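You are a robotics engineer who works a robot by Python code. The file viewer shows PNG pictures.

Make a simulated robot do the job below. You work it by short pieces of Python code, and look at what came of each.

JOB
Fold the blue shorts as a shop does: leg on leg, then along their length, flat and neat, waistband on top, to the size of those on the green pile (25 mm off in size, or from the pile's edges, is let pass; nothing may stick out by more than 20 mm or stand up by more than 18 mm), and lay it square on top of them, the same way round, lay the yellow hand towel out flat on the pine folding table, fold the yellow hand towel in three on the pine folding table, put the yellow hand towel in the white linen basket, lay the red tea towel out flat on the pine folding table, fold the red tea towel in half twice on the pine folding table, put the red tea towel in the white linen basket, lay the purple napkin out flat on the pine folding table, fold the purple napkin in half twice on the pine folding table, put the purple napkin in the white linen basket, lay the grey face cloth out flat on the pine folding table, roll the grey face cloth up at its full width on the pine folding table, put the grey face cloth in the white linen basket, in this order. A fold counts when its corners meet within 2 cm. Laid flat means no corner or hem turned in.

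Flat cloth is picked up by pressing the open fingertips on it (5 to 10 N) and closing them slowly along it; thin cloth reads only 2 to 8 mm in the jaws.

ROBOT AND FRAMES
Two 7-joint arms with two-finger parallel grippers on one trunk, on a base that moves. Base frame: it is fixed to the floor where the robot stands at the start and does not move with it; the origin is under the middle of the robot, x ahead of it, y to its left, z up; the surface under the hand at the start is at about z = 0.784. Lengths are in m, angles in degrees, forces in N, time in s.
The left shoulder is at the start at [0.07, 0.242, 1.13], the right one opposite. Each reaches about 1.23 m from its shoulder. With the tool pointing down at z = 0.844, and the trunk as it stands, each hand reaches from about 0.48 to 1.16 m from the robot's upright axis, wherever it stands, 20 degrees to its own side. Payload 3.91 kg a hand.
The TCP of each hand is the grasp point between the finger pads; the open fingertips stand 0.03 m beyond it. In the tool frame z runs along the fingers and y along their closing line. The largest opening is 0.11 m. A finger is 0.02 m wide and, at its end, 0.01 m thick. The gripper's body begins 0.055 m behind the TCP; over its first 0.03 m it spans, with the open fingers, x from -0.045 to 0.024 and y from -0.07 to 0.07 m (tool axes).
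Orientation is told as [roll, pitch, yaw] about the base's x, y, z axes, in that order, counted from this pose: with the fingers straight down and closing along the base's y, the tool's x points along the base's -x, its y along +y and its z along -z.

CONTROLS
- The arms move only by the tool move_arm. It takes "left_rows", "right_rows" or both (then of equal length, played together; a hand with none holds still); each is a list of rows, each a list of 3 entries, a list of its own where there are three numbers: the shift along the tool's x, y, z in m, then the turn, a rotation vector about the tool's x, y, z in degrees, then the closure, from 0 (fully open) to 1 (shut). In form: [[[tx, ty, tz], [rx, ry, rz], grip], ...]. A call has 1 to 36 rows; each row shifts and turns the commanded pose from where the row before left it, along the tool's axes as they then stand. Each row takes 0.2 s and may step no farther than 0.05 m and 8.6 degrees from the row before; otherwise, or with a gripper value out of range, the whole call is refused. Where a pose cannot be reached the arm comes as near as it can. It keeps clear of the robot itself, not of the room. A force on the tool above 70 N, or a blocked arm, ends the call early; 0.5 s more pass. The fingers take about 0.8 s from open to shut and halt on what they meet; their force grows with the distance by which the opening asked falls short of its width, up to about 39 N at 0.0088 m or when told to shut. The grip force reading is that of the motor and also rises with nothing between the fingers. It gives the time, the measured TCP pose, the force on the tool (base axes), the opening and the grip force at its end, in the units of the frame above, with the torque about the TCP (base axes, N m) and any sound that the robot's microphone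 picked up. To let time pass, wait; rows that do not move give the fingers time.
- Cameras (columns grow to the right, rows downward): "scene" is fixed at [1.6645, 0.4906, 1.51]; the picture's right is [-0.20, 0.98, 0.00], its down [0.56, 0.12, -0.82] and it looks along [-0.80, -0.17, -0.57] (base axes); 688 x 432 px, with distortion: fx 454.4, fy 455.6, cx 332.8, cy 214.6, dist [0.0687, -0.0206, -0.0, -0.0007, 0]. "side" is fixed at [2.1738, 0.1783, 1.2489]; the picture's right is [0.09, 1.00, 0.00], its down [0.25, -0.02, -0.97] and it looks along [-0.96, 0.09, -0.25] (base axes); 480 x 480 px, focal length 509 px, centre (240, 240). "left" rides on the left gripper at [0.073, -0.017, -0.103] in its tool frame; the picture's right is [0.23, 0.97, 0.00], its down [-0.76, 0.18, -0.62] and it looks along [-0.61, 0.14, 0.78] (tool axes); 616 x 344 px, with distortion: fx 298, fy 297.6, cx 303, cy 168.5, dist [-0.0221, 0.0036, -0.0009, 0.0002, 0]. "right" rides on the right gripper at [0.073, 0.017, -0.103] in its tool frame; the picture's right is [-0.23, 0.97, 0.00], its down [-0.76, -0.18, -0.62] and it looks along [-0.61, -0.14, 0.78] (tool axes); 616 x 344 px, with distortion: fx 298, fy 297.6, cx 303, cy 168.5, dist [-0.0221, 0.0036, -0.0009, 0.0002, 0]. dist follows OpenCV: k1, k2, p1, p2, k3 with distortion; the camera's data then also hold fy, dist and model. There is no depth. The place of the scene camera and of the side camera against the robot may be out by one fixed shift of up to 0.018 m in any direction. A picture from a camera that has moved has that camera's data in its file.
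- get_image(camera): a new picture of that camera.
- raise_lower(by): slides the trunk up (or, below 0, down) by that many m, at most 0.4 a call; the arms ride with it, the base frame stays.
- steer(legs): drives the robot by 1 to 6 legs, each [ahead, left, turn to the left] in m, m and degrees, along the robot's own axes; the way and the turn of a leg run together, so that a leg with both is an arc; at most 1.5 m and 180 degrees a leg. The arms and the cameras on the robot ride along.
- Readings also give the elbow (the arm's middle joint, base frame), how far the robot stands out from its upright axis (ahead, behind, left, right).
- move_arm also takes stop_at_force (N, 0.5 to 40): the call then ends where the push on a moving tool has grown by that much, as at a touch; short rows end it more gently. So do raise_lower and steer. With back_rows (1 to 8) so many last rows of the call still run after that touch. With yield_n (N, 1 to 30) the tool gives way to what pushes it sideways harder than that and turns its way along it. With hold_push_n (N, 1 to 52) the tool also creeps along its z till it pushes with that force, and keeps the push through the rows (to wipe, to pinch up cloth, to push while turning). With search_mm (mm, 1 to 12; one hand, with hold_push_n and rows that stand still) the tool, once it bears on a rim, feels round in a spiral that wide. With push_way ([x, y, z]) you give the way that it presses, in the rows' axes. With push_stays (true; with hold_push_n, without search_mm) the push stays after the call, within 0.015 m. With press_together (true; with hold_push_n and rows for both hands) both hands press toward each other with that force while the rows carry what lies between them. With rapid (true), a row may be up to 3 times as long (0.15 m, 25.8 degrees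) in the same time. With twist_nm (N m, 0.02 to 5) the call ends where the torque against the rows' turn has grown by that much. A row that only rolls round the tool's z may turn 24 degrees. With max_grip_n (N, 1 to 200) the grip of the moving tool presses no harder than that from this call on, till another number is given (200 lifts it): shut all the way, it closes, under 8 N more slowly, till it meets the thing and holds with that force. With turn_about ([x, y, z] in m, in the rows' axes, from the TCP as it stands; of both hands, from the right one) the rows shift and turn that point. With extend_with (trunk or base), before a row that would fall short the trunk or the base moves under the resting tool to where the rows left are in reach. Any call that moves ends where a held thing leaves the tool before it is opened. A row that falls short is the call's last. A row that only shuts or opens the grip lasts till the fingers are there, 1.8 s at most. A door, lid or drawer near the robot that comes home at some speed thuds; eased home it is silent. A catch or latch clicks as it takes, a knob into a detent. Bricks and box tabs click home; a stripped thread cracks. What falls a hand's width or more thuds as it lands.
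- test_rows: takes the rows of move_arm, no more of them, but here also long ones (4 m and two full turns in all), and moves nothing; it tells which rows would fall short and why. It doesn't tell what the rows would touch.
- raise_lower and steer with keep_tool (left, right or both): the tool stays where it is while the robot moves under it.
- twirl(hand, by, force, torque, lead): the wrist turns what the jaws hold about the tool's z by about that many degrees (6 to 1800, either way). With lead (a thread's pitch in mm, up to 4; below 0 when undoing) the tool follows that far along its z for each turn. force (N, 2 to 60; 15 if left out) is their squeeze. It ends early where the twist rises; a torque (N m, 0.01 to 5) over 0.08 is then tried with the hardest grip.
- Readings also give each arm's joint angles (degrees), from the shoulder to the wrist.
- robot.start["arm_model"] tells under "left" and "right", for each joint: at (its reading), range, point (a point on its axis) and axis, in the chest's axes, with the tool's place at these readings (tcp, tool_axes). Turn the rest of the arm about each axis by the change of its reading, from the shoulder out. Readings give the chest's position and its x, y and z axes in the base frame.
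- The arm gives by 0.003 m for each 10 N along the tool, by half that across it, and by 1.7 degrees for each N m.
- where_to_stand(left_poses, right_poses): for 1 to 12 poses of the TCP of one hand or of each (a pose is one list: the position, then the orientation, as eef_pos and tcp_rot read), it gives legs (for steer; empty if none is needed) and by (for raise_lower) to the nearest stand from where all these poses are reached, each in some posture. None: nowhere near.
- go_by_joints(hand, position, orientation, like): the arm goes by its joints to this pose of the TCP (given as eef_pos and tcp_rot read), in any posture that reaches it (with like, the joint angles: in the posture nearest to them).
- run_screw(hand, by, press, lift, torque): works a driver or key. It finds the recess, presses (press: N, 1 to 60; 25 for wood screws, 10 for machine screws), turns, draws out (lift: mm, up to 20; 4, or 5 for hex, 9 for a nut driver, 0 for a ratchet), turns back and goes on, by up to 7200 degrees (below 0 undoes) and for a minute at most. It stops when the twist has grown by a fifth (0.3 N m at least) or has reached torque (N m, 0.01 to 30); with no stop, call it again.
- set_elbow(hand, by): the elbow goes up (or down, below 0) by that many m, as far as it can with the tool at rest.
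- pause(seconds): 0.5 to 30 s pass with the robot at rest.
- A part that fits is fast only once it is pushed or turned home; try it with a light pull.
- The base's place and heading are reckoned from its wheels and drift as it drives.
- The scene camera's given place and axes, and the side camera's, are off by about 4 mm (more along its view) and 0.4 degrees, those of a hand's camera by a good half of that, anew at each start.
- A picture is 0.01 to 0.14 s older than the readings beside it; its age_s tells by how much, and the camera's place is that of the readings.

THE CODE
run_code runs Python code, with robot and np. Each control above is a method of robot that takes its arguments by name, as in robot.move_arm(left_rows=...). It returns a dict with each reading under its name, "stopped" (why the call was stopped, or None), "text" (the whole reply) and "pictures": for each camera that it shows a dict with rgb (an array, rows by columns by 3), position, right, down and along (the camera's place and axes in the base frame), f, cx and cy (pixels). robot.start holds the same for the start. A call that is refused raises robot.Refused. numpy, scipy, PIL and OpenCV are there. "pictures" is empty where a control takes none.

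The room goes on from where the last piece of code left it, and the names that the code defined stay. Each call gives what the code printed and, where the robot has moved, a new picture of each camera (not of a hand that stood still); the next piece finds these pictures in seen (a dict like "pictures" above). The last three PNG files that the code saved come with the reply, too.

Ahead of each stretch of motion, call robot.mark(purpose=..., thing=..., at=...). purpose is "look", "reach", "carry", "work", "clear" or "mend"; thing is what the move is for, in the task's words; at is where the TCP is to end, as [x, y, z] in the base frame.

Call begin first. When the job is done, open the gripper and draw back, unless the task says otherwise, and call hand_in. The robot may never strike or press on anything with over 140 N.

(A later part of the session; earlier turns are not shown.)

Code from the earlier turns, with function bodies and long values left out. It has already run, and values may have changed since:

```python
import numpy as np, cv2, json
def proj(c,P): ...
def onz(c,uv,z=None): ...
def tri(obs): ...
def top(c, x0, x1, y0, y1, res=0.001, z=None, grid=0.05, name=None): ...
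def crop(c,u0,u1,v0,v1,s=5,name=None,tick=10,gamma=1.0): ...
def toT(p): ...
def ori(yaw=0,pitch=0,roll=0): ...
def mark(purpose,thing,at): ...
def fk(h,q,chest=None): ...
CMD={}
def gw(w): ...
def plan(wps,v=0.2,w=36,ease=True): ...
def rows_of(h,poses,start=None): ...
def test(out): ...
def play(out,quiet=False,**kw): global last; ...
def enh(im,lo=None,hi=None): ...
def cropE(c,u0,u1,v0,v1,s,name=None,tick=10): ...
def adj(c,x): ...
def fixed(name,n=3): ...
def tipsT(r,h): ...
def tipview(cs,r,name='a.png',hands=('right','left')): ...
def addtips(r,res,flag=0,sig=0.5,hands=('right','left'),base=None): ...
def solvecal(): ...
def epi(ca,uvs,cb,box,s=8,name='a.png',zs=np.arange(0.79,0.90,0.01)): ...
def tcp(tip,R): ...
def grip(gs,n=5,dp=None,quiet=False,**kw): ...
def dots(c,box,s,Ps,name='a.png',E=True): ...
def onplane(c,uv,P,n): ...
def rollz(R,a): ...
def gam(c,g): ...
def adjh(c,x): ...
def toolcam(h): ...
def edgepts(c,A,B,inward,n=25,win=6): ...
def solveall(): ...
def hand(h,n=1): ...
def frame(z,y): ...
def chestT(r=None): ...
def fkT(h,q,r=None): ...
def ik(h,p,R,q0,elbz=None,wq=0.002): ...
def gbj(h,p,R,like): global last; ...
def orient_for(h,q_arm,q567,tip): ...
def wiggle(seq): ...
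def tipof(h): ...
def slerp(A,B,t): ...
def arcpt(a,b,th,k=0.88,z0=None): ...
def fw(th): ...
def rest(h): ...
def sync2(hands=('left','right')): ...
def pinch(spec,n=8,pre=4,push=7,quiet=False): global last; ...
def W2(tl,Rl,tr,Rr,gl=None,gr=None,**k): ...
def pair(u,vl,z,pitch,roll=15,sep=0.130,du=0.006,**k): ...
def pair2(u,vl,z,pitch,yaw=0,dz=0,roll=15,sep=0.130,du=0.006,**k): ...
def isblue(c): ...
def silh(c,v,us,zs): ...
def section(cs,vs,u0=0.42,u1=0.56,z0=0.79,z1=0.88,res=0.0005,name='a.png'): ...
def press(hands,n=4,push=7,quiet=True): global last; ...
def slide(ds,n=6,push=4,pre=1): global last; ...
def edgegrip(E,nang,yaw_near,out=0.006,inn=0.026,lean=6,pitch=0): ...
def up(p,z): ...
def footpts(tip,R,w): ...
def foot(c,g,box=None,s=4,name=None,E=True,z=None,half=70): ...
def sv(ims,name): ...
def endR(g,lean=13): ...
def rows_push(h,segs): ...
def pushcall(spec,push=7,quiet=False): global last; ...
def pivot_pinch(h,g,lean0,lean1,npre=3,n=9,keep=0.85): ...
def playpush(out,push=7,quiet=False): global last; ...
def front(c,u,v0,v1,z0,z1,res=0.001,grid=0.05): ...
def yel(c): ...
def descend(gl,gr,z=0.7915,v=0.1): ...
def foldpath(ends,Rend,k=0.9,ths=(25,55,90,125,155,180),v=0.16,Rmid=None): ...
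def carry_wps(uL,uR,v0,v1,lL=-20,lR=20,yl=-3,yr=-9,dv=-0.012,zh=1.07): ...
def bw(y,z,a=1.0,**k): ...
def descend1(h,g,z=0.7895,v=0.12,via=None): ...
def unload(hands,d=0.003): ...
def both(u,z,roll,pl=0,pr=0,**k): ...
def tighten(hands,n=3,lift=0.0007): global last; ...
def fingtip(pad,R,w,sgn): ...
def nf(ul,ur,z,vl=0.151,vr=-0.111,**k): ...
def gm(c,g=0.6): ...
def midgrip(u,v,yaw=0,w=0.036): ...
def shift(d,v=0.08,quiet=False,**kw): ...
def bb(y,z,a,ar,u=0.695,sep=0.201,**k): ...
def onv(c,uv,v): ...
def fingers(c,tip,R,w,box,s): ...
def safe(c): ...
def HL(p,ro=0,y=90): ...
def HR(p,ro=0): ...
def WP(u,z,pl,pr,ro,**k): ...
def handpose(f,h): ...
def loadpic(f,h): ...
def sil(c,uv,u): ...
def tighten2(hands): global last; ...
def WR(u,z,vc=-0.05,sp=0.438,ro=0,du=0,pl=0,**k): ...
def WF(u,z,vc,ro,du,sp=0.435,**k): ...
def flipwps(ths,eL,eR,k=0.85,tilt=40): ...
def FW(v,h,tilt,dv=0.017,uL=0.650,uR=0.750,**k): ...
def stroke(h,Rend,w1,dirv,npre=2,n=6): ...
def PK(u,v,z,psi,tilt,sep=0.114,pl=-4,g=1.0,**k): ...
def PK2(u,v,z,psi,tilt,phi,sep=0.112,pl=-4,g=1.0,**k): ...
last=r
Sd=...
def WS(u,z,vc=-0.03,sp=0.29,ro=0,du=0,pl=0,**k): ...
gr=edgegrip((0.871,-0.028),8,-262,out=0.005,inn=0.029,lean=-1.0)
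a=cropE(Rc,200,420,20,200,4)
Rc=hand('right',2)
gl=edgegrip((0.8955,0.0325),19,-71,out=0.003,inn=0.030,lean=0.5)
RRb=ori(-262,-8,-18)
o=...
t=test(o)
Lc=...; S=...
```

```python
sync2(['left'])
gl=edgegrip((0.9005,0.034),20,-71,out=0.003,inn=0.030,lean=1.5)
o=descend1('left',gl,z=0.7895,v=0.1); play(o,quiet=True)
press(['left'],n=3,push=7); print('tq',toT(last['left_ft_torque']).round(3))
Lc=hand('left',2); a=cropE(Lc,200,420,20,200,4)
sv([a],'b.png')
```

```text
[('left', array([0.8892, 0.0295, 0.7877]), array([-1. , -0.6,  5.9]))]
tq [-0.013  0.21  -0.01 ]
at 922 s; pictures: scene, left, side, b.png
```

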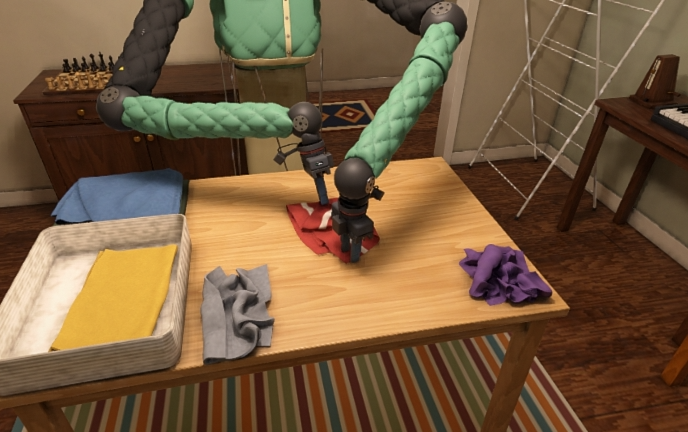

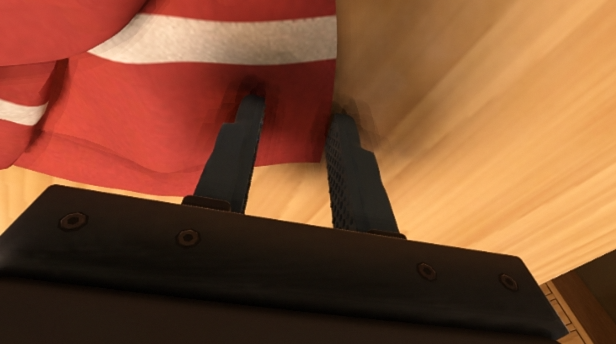

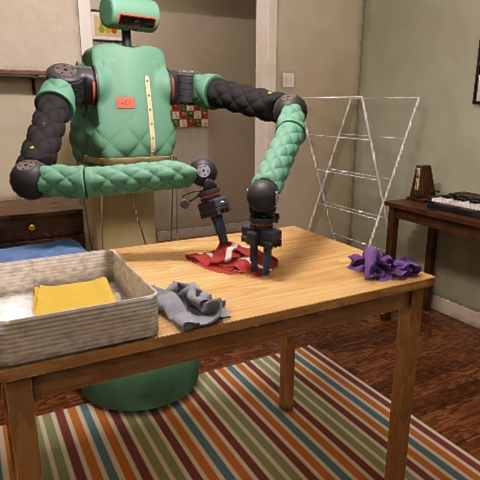

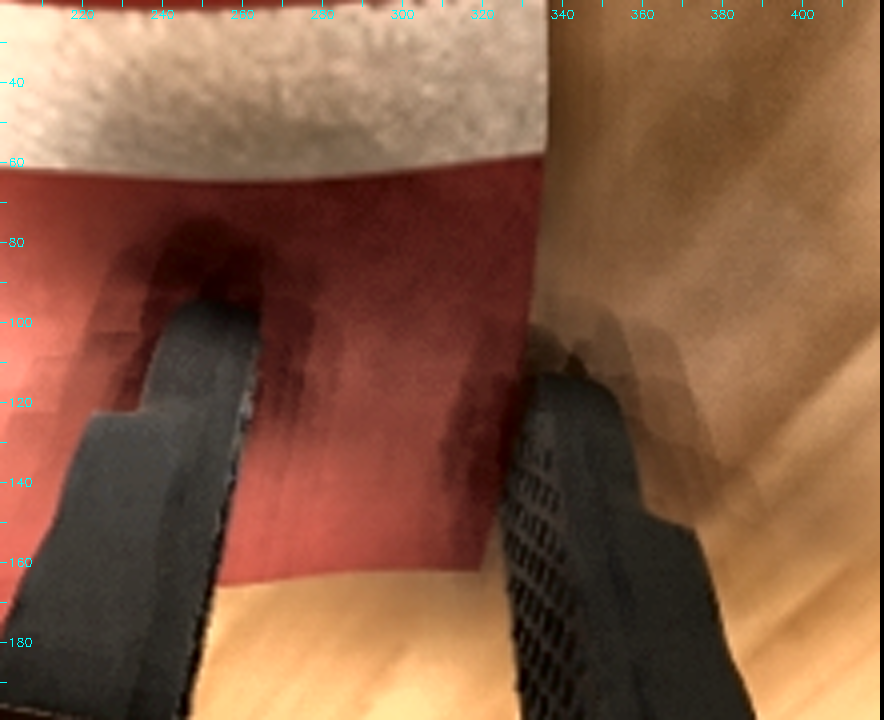

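```python
r=playpush({'left':pivot_pinch('left',gl,2.8,3.5,npre=2,n=8,keep=0.85)},push=7)
Lc=hand('left',2); sv([cropE(Lc,200,420,20,200,4)],'b.png')
```

```text
t 924.6 stopped: None
L [0.8764 0.0241 0.8166] ypr [-70.    0.2  -3.2] F [2.3 0.6 7.9] w 0.0002 g 0.8 q [81, 22, -111, 68, 95, -66, -24] elb [0.56 0.33 1.22]
R [ 0.7245 -0.0122  0.8718] ypr [ 98.2  -8.1 -18. ] F [ 1.4 -0.1  0.1] w 0.0019 g 10.2 q [55, 24, -75, 100, -133, 79, 154] elb [ 0.48 -0.51  1.03]
chest [-0.021 -0.077  1.31 ]
  > left joints allow a turn about the tool's z of: [140.0, -200.0]
  > stops so far: 2
left tip [0.8748 0.0237 0.7866]
at 925 s; pictures: scene, left, side, b.png
```

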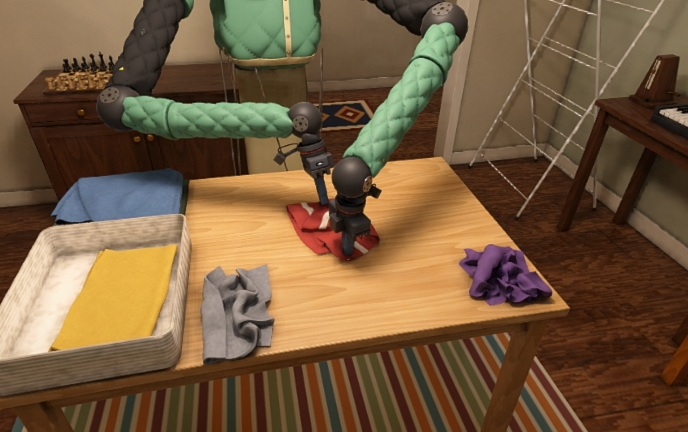

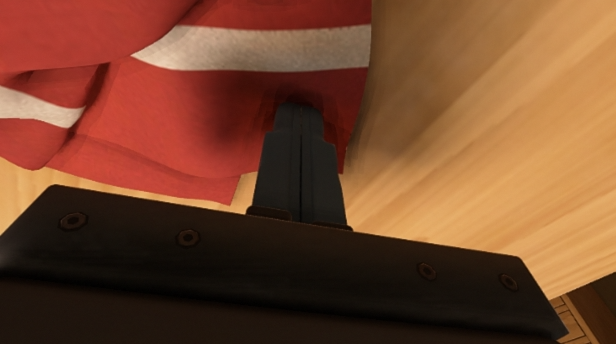

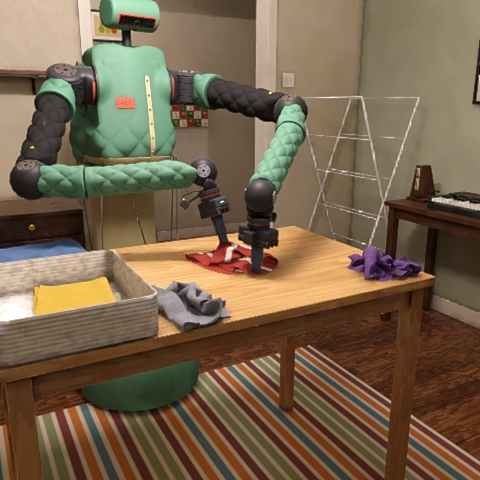

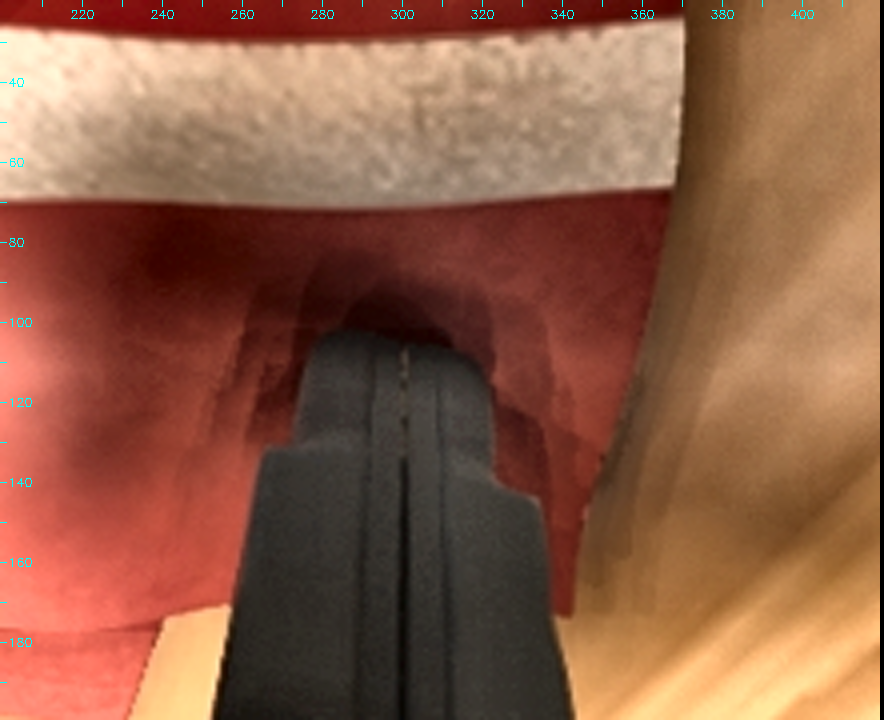

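```python
n=gl['n']; t0=tipof('left'); R6=endR(gl,6)
L=[(tcp(t0,R6),R6,1.0)]+[(tcp(t0+n*0.026*(i+1)/4,R6),R6,1.0) for i in range(4)]
r=playpush({'left':L+[L[-1]]},push=4,quiet=True)
sync2(['left']); t1=tipof('left'); R05=endR(gl,0.5)
o=plan([{'left':(tcp(up(t1,0.798),R6),R6,1.0),'n':1.5},{'left':(tcp(up(t1+n*0.006,0.81),R05),R05,gw(0.033)),'n':2.5}],v=0.08); play(o,quiet=True)
Lc=hand('left',2)
sv([cropE(Lc,150,450,0,210,3),enh(top(Lc,0.83,0.96,-0.03,0.12,res=0.00025,z=0.785,grid=0.02))],'b.png')
```

```text
left tip [0.9008 0.0327 0.7861]
  ! off left [ 0.0019  0.0002 -0.0039] 0.3
at 928 s; pictures: scene, left, side, b.png
```

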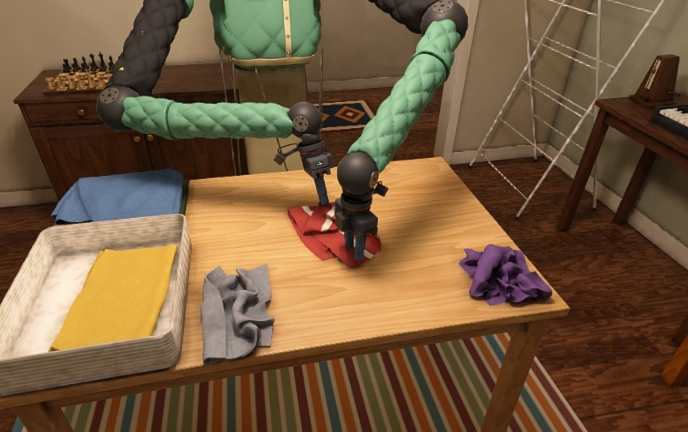

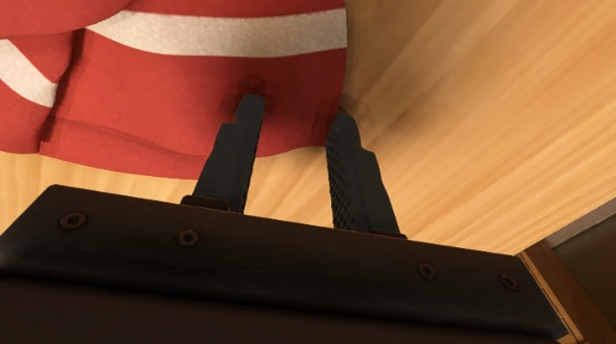

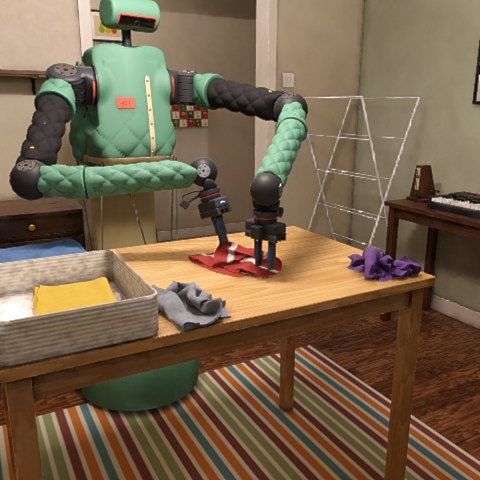

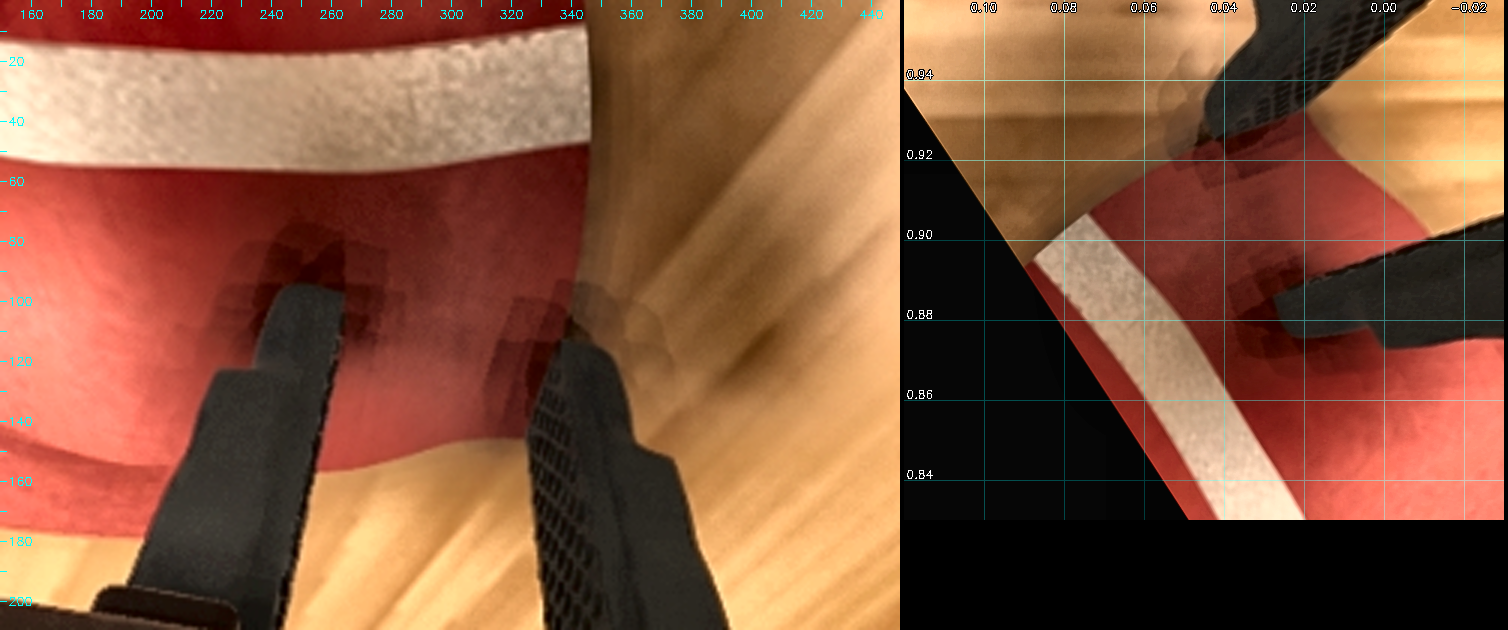

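```python
sync2(['left'])
gl=edgegrip((0.9245,0.042),22,-71,out=0.004,inn=0.029,lean=0.6)
o=plan([{'left':(tcp(up(gl['tip'],0.798),gl['R']),gl['R'],gw(gl['w']))},{'left':(tcp(up(gl['tip'],0.7885),gl['R']),gl['R'],None),'v':0.04}],v=0.06); play(o,quiet=True)
press(['left'],n=3,push=7); print('tq',toT(last['left_ft_torque']).round(3))
Lc=hand('left',2); a=cropE(Lc,200,420,20,200,4)
r=playpush({'left':pivot_pinch('left',gl,0.6,0.6,npre=1,n=8,keep=0.85)},push=7)
Lc=hand('left',2); sv([a,cropE(Lc,200,420,20,200,4)],'b.png')
```

```text
! off left [ 0.0031 -0.0014  0.0008] 0.1
[('left', array([0.9143, 0.0364, 0.7867]), array([-2. , -0.1,  7.5]))]
tq [-0.004  0.206 -0.02 ]
t 932.4 stopped: None
L [0.9023 0.03   0.8174] ypr [-68.2  -0.2  -0.5] F [2.6 0.8 6.6] w 0.0019 g 38.3 q [81, 21, -110, 65, 93, -65, -23] elb [0.56 0.33 1.21]
R [ 0.7247 -0.0123  0.8715] ypr [ 98.2  -8.1 -18. ] F [-0.5  0.5  0.7] w 0.0019 g 9.9 q [55, 24, -75, 100, -133, 79, 154] elb [ 0.48 -0.51  1.03]
chest [-0.021 -0.078  1.31 ]
  > left joints allow a turn about the tool's z of: [140.0, -190.0]
  > stops so far: 2
left tip [0.9021 0.0298 0.7874]
at 932 s; pictures: scene, left, side, b.png
```

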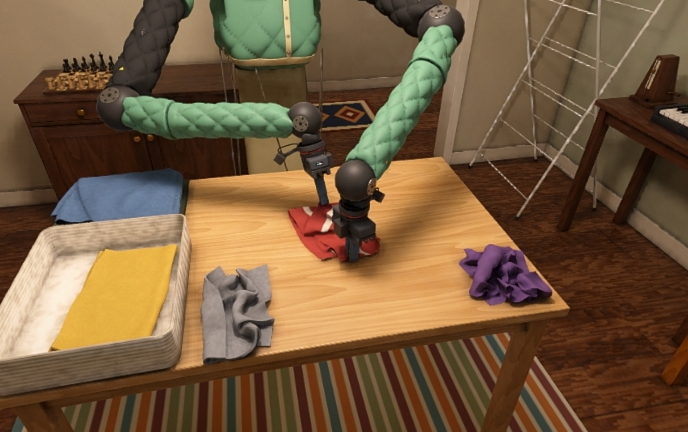

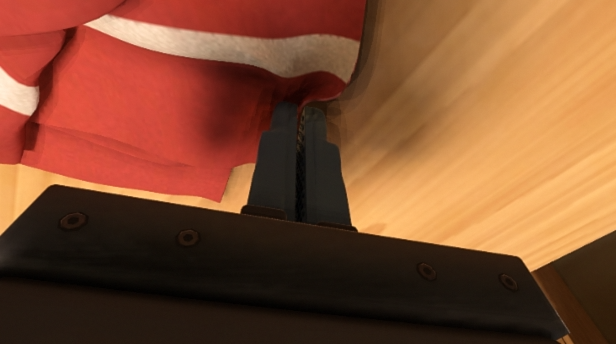

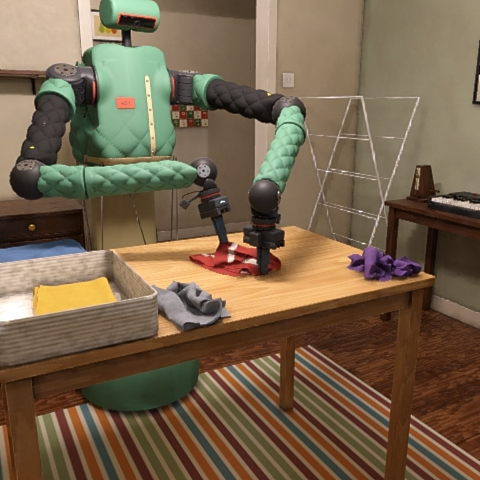

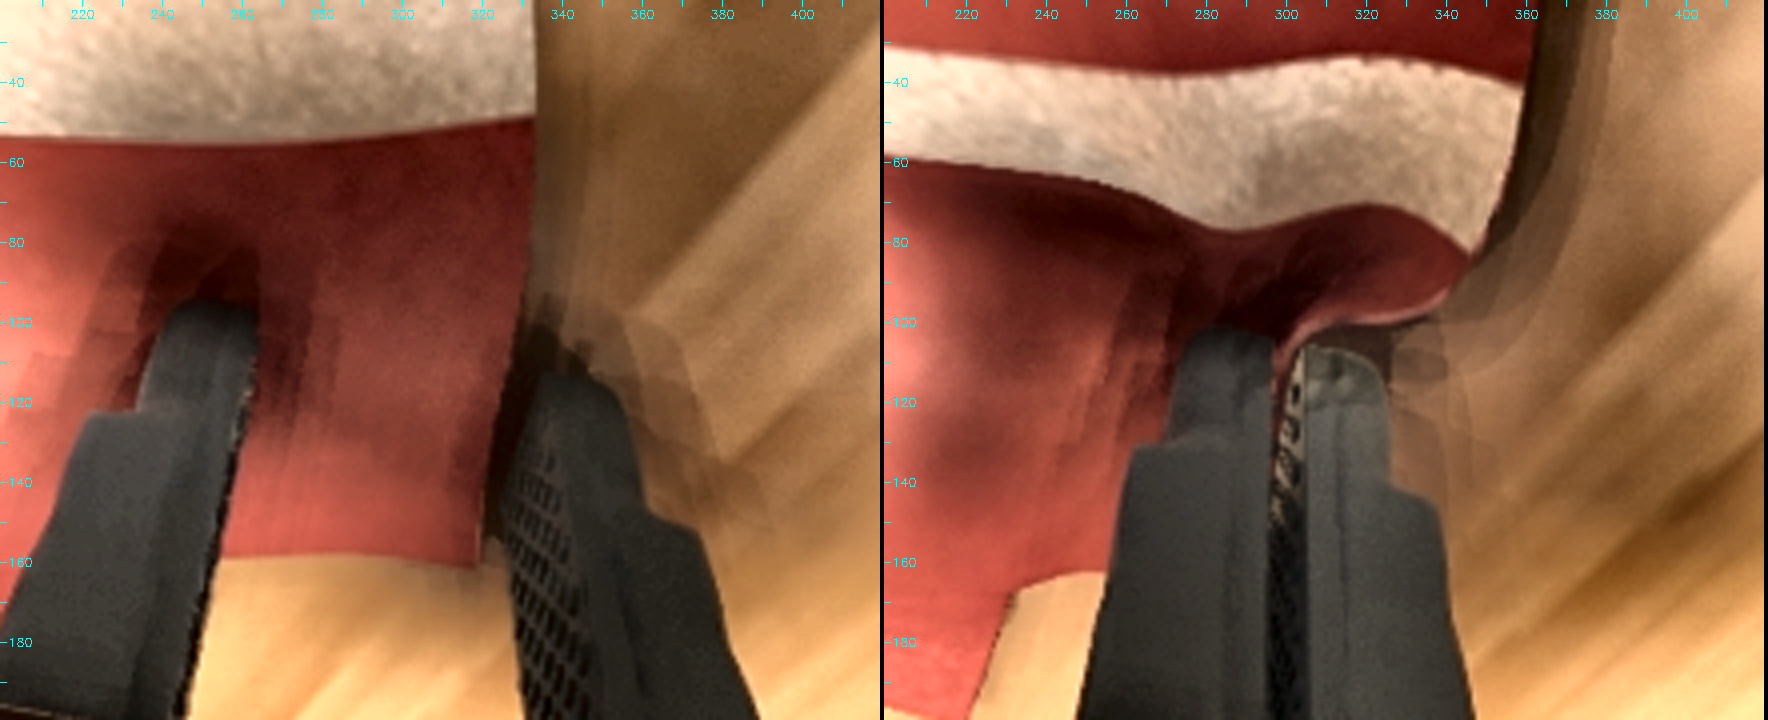

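```python
sync2()
VC=-0.03
mark('mend','red tea towel',tcp([0.86,VC+0.14,1.28],ori(90,0,0)))
o=plan([W2([0.895,0.05,0.90],ori(-58,0,0),[0.755,-0.065,0.93],ori(-264,-4,-10),1.0,1.0),
        W2([0.885,0.095,1.06],ori(0,0,0),[0.82,-0.135,1.07],ori(-268,0,0),1.0,1.0),
        W2([0.87,0.105,1.2],ori(60,0,0),[0.855,-0.16,1.2],ori(-270,0,0),1.0,1.0),WS(0.86,1.285,vc=VC,sp=0.278)],v=0.2,w=40)
t=test(o); print(t[:300])
if t.startswith('every'):
    play(o)
    S=fixed('scene',4); Sd=fixed('side',4)
    sv([crop(S,200,440,0,280,3,gamma=0.8),crop(Sd,130,330,30,310,3,gamma=0.8)],'c.png')
```

```text
every row is in reach
t 937.6 stopped: None
L [0.8625 0.1073 1.3118] ypr [89.6 -0.3  0.2] F [ 0.4 -0.1  1. ] w 0.0018 g 38.5 q [115, 33, -110, 81, 112, -88, 134] elb [0.49 0.43 1.5 ]
R [ 0.8599 -0.1681  1.3165] ypr [89.9  0.2  0. ] F [-0.5  0.4  0.4] w 0.0019 g 9.5 q [99, 28, -83, 80, -84, 103, 144] elb [ 0.54 -0.54  1.39]
chest [-0.019 -0.077  1.312]
  > left joints allow a turn about the tool's z of: [310.0, -40.0]
  > right joints allow a turn about the tool's z of: [30.0, -310.0]
  > stops so far: 2
  ! off left [ 0.0025 -0.0017 -0.0032] 0.5
at 939 s; pictures: scene, right, left, side, c.png
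```

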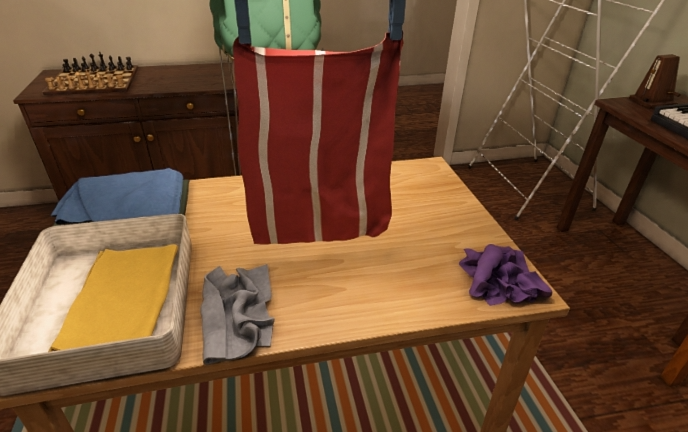

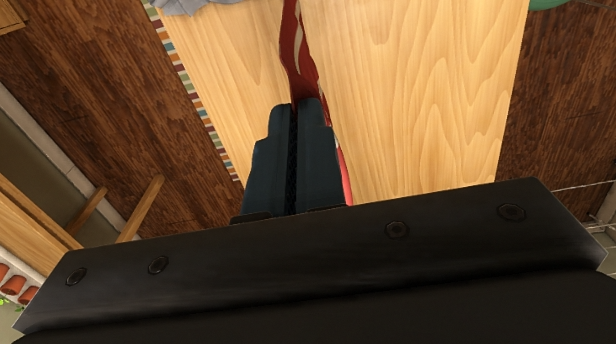

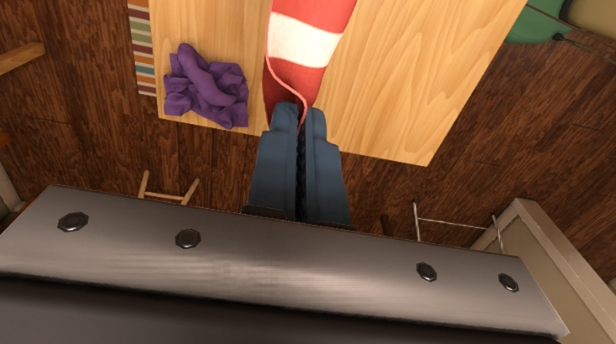

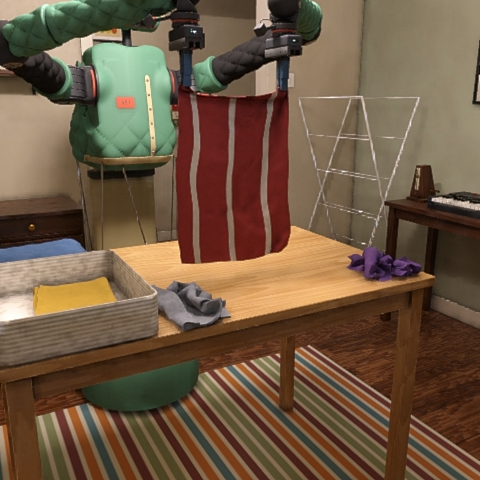

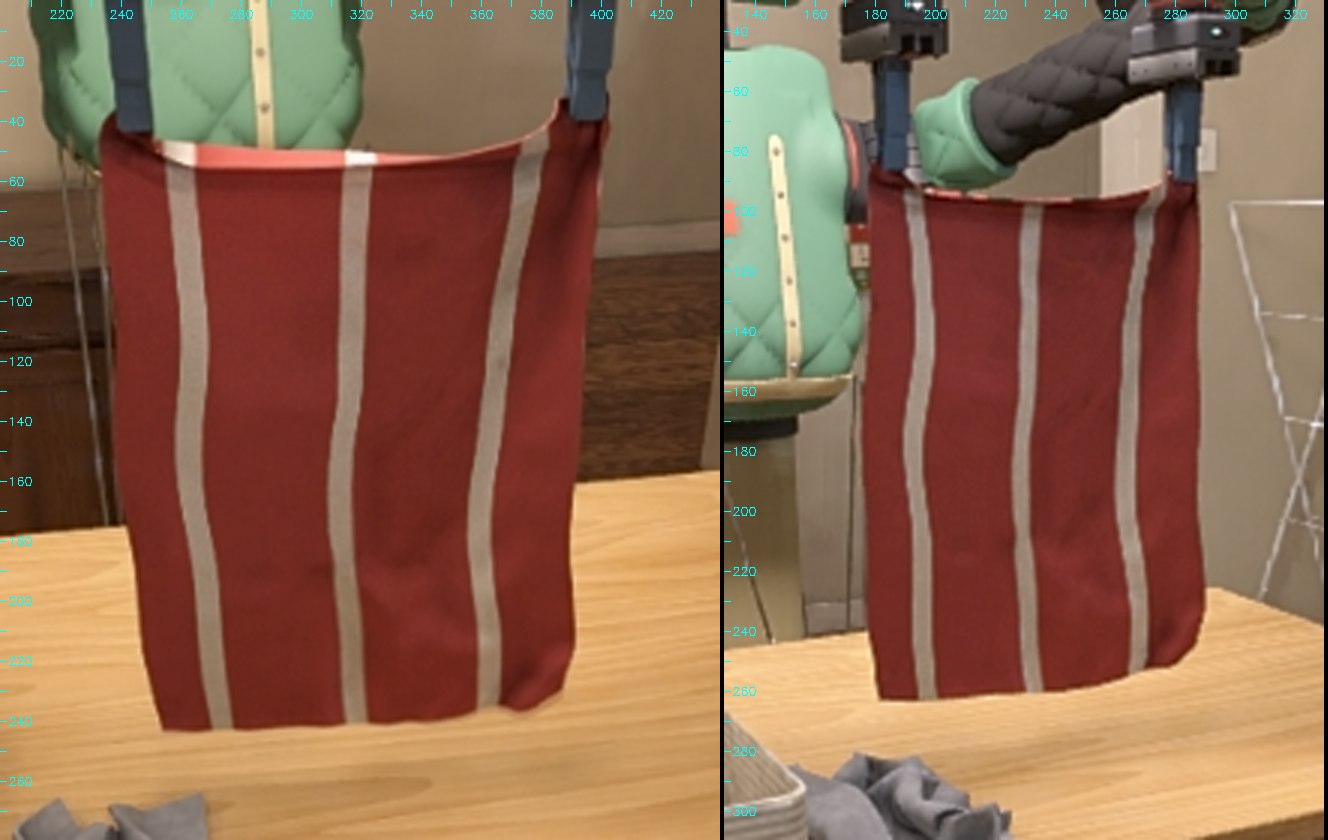

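```python
S=fixed('scene',8); Sd=fixed('side',8); Lc=hand('left',2)
sv([crop(S,345,410,190,250,12,gamma=0.55),crop(Sd,250,305,215,270,12,gamma=0.55)],'c.png')
print(tri([(S,(254,243)),(Sd,(181,263))]),tri([(S,(366,235)),(Sd,(270,253))]),tri([(S,(387,229)),(Sd,(287,243))]),tri([(S,(391,214)),(Sd,(290,233))]))
print(proj(Lc,np.array([[0.86,0.13,0.85],[0.83,0.13,0.85]])))
crop(Lc,230,400,0,130,6,gamma=0.7,name='b.png');
```

```text
(array([ 0.86608089, -0.1941199 ,  0.83878163]), [[-0.1, -0.0], [0.0, 0.1]]) (array([0.87509978, 0.07272029, 0.83311992]), [[-0.2, -0.1], [0.2, 0.1]]) (array([0.8969397, 0.1161915, 0.8622221]), [[-0.5, -0.4], [0.5, 0.3]]) (array([0.87919327, 0.13250961, 0.88782404]), [[0.8, 0.7], [-0.8, -0.4]])
[[299.0174955    3.74147498]
 [316.18352178   8.28475997]]
at 939 s; pictures: c.png, b.png
```

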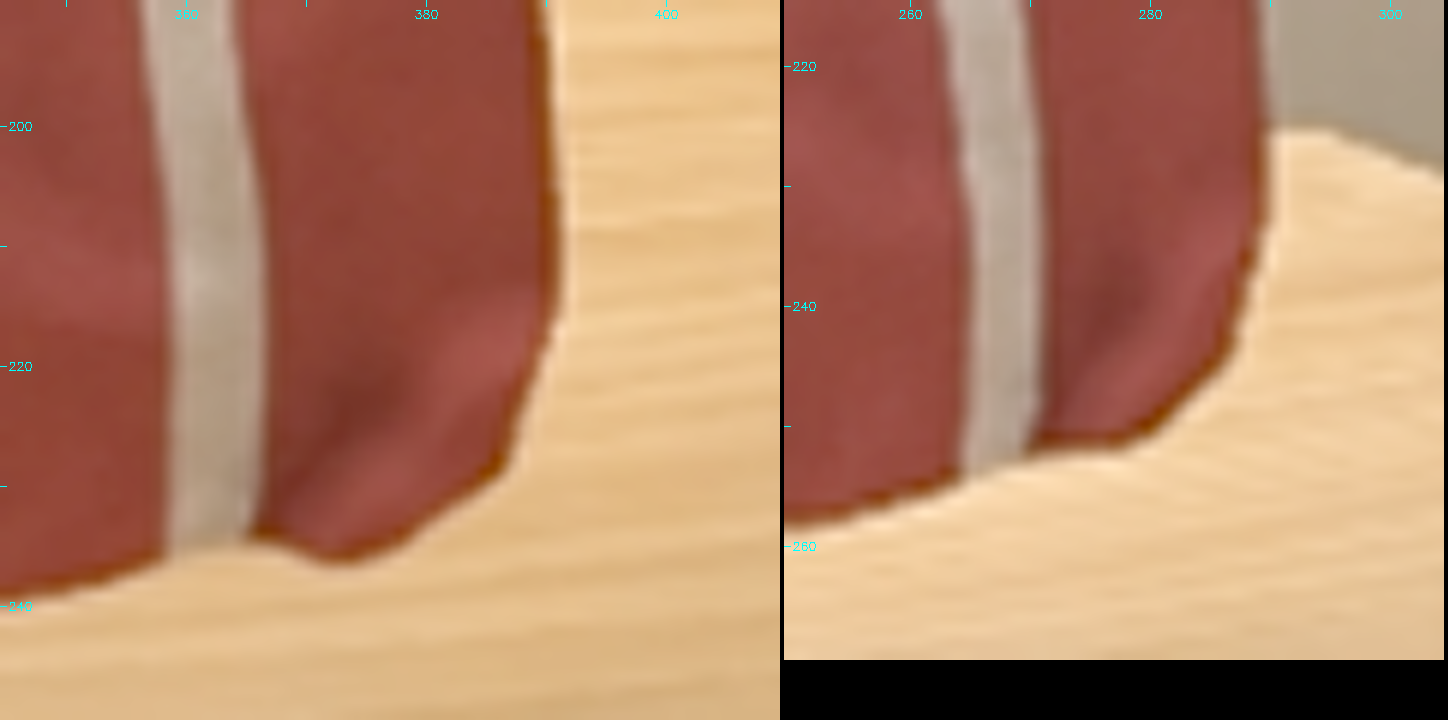

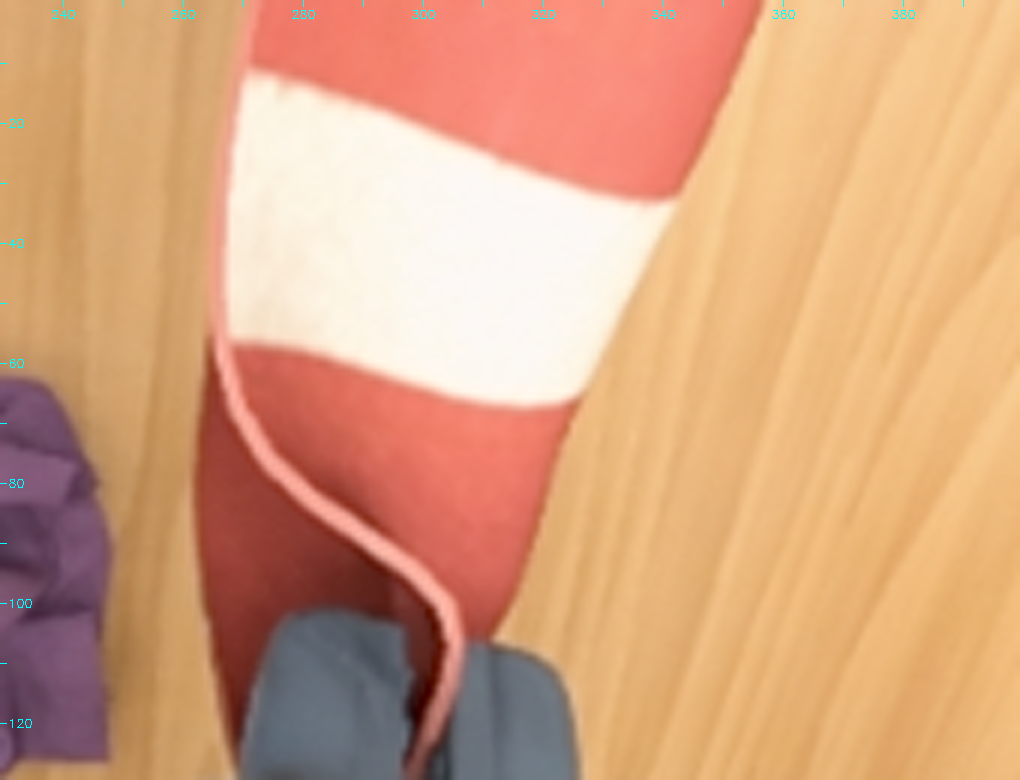

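```python
sync2()
VC=0.02; SP=0.285
mark('work','red tea towel',tcp([0.555,VC+SP/2,1.0],ori(90,0,0)))
o=plan([WS(0.92,1.245,VC,SP),WS(0.88,1.20,VC,SP),WS(0.70,1.10,VC,SP),WS(0.56,1.005,VC,SP)],v=0.16)
t=test(o); print(t[:300])
if t.startswith('every'):
    play(o)
    S=fixed('scene',6); Sd=fixed('side',6)
    sv([cropE(S,250,420,160,260,6),cropE(Sd,170,310,220,290,6)],'c.png')
    top(S,0.54,0.92,-0.20,0.24,res=0.0005,z=0.785,grid=0.02,name='a.png')
```

```text
every row is in reach
t 944.5 stopped: None
L [0.5622 0.1626 1.0357] ypr [89.8  0.2  0.2] F [-0.1 -0.9  0.7] w 0.0018 g 39.2 q [108, 55, -123, 128, 88, -70, 160] elb [0.38 0.59 1.39]
R [ 0.5634 -0.122   1.0353] ypr [89.8 -0.1  0.1] F [ 0.1  0.8 -0.2] w 0.0019 g 10.0 q [59, 34, -67, 124, -108, 107, 172] elb [ 0.47 -0.6   1.08]
chest [-0.023 -0.076  1.311]
  > left joints allow a turn about the tool's z of: [330.0, -10.0]
  > right joints allow a turn about the tool's z of: [0.0, -350.0]
  > stops so far: 2
  ! off right [0.0034 0.0005 0.0003] 0.2
at 944 s; pictures: scene, right, left, side, c.png, a.png
```

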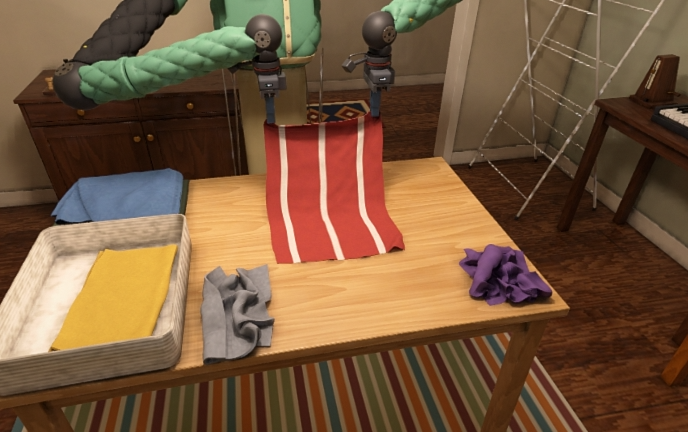

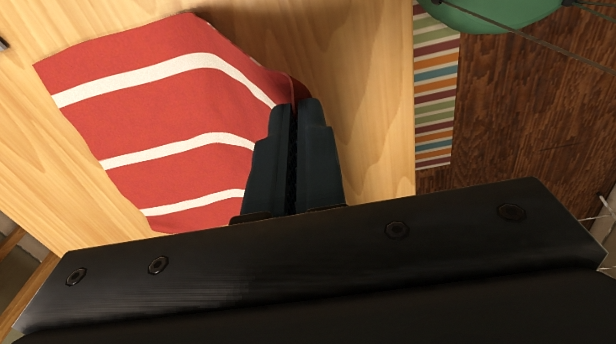

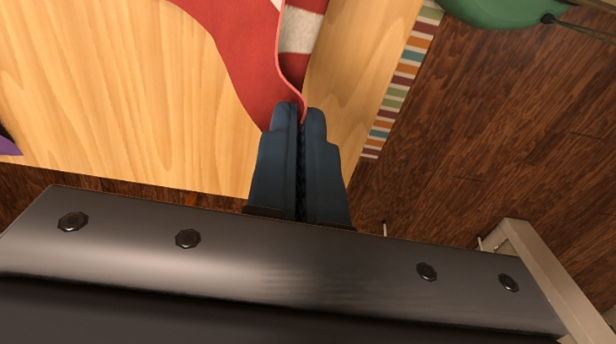

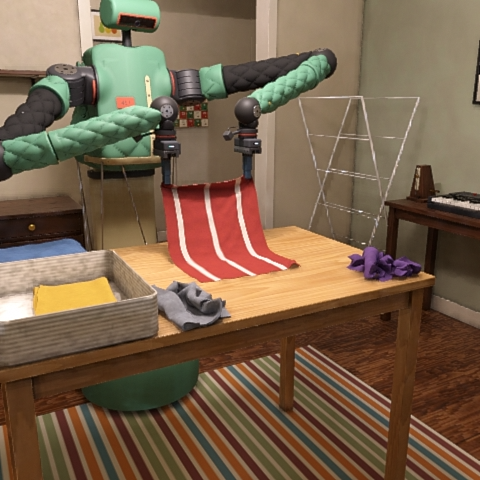

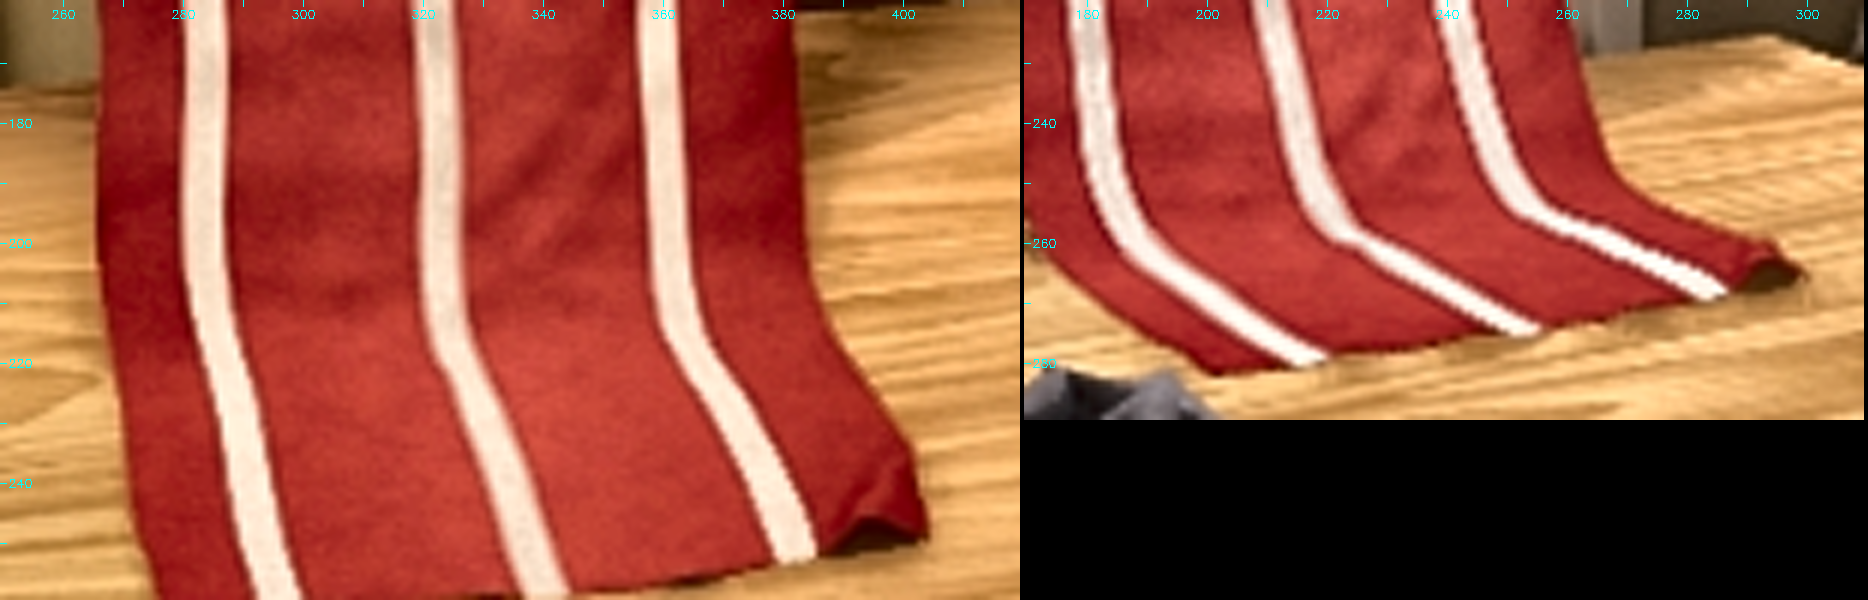

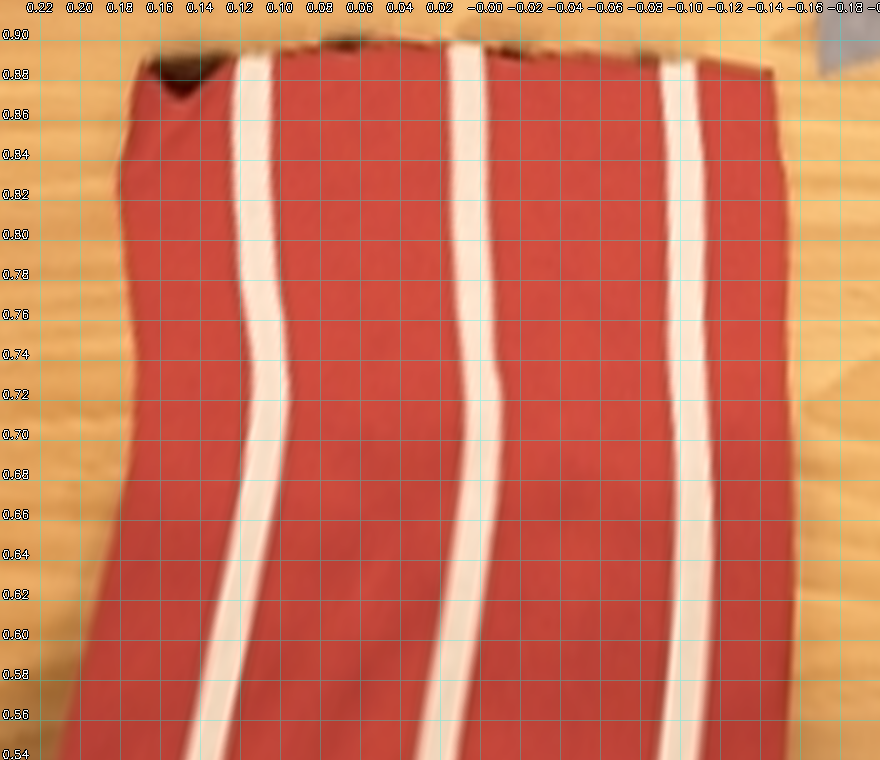

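```python
VC=0.0135
mark('work','red tea towel',tcp([0.864,VC+SP/2,0.80],ori(90,0,35)))
o=plan([WS(0.665,0.995,VC,SP,ro=-5),WS(0.77,0.905,VC,SP,ro=-20),WS(0.835,0.842,VC,SP,ro=-32),dict(WS(0.858,0.815,VC,SP,ro=-38,du=-0.003),v=0.08)],v=0.14)
t=test(o); print(t[:300])
if t.startswith('every'):
    play(o)
    S=fixed('scene',6); Sd=fixed('side',6); Lc=hand('left',2); Rc=hand('right',2)
    sv([cropE(S,250,420,170,275,6),cropE(Sd,170,310,220,290,6)],'c.png')
    top(S,0.60,0.94,-0.20,0.24,res=0.0005,z=0.788,grid=0.02,name='a.png')
    sv([cropE(Lc,150,450,0,210,3),cropE(Rc,150,450,0,210,3)],'b.png')
```

```text
every row is in reach
t 948.9 stopped: None
L [0.878  0.1556 0.8372] ypr [90.1  0.3 38. ] F [ 0.3 -0.8 -0.4] w 0.0018 g 38.8 q [80, 18, -116, 42, 120, -99, 110] elb [0.57 0.3  1.2 ]
R [ 0.8713 -0.1303  0.839 ] ypr [89.6 -0.1 38.3] F [-0.2 -0.5  0.1] w 0.0019 g 10.1 q [68, 7, -81, 38, -89, 110, 122] elb [ 0.56 -0.35  1.11]
chest [-0.019 -0.076  1.31 ]
  > left joints allow a turn about the tool's z of: [280.0, -70.0]
  > right joints allow a turn about the tool's z of: [50.0, -290.0]
  > stops so far: 2
  ! off right [-0.0021 -0.0013  0.0004] 0.5
at 949 s; pictures: scene, right, left, side, c.png, a.png, b.png
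```

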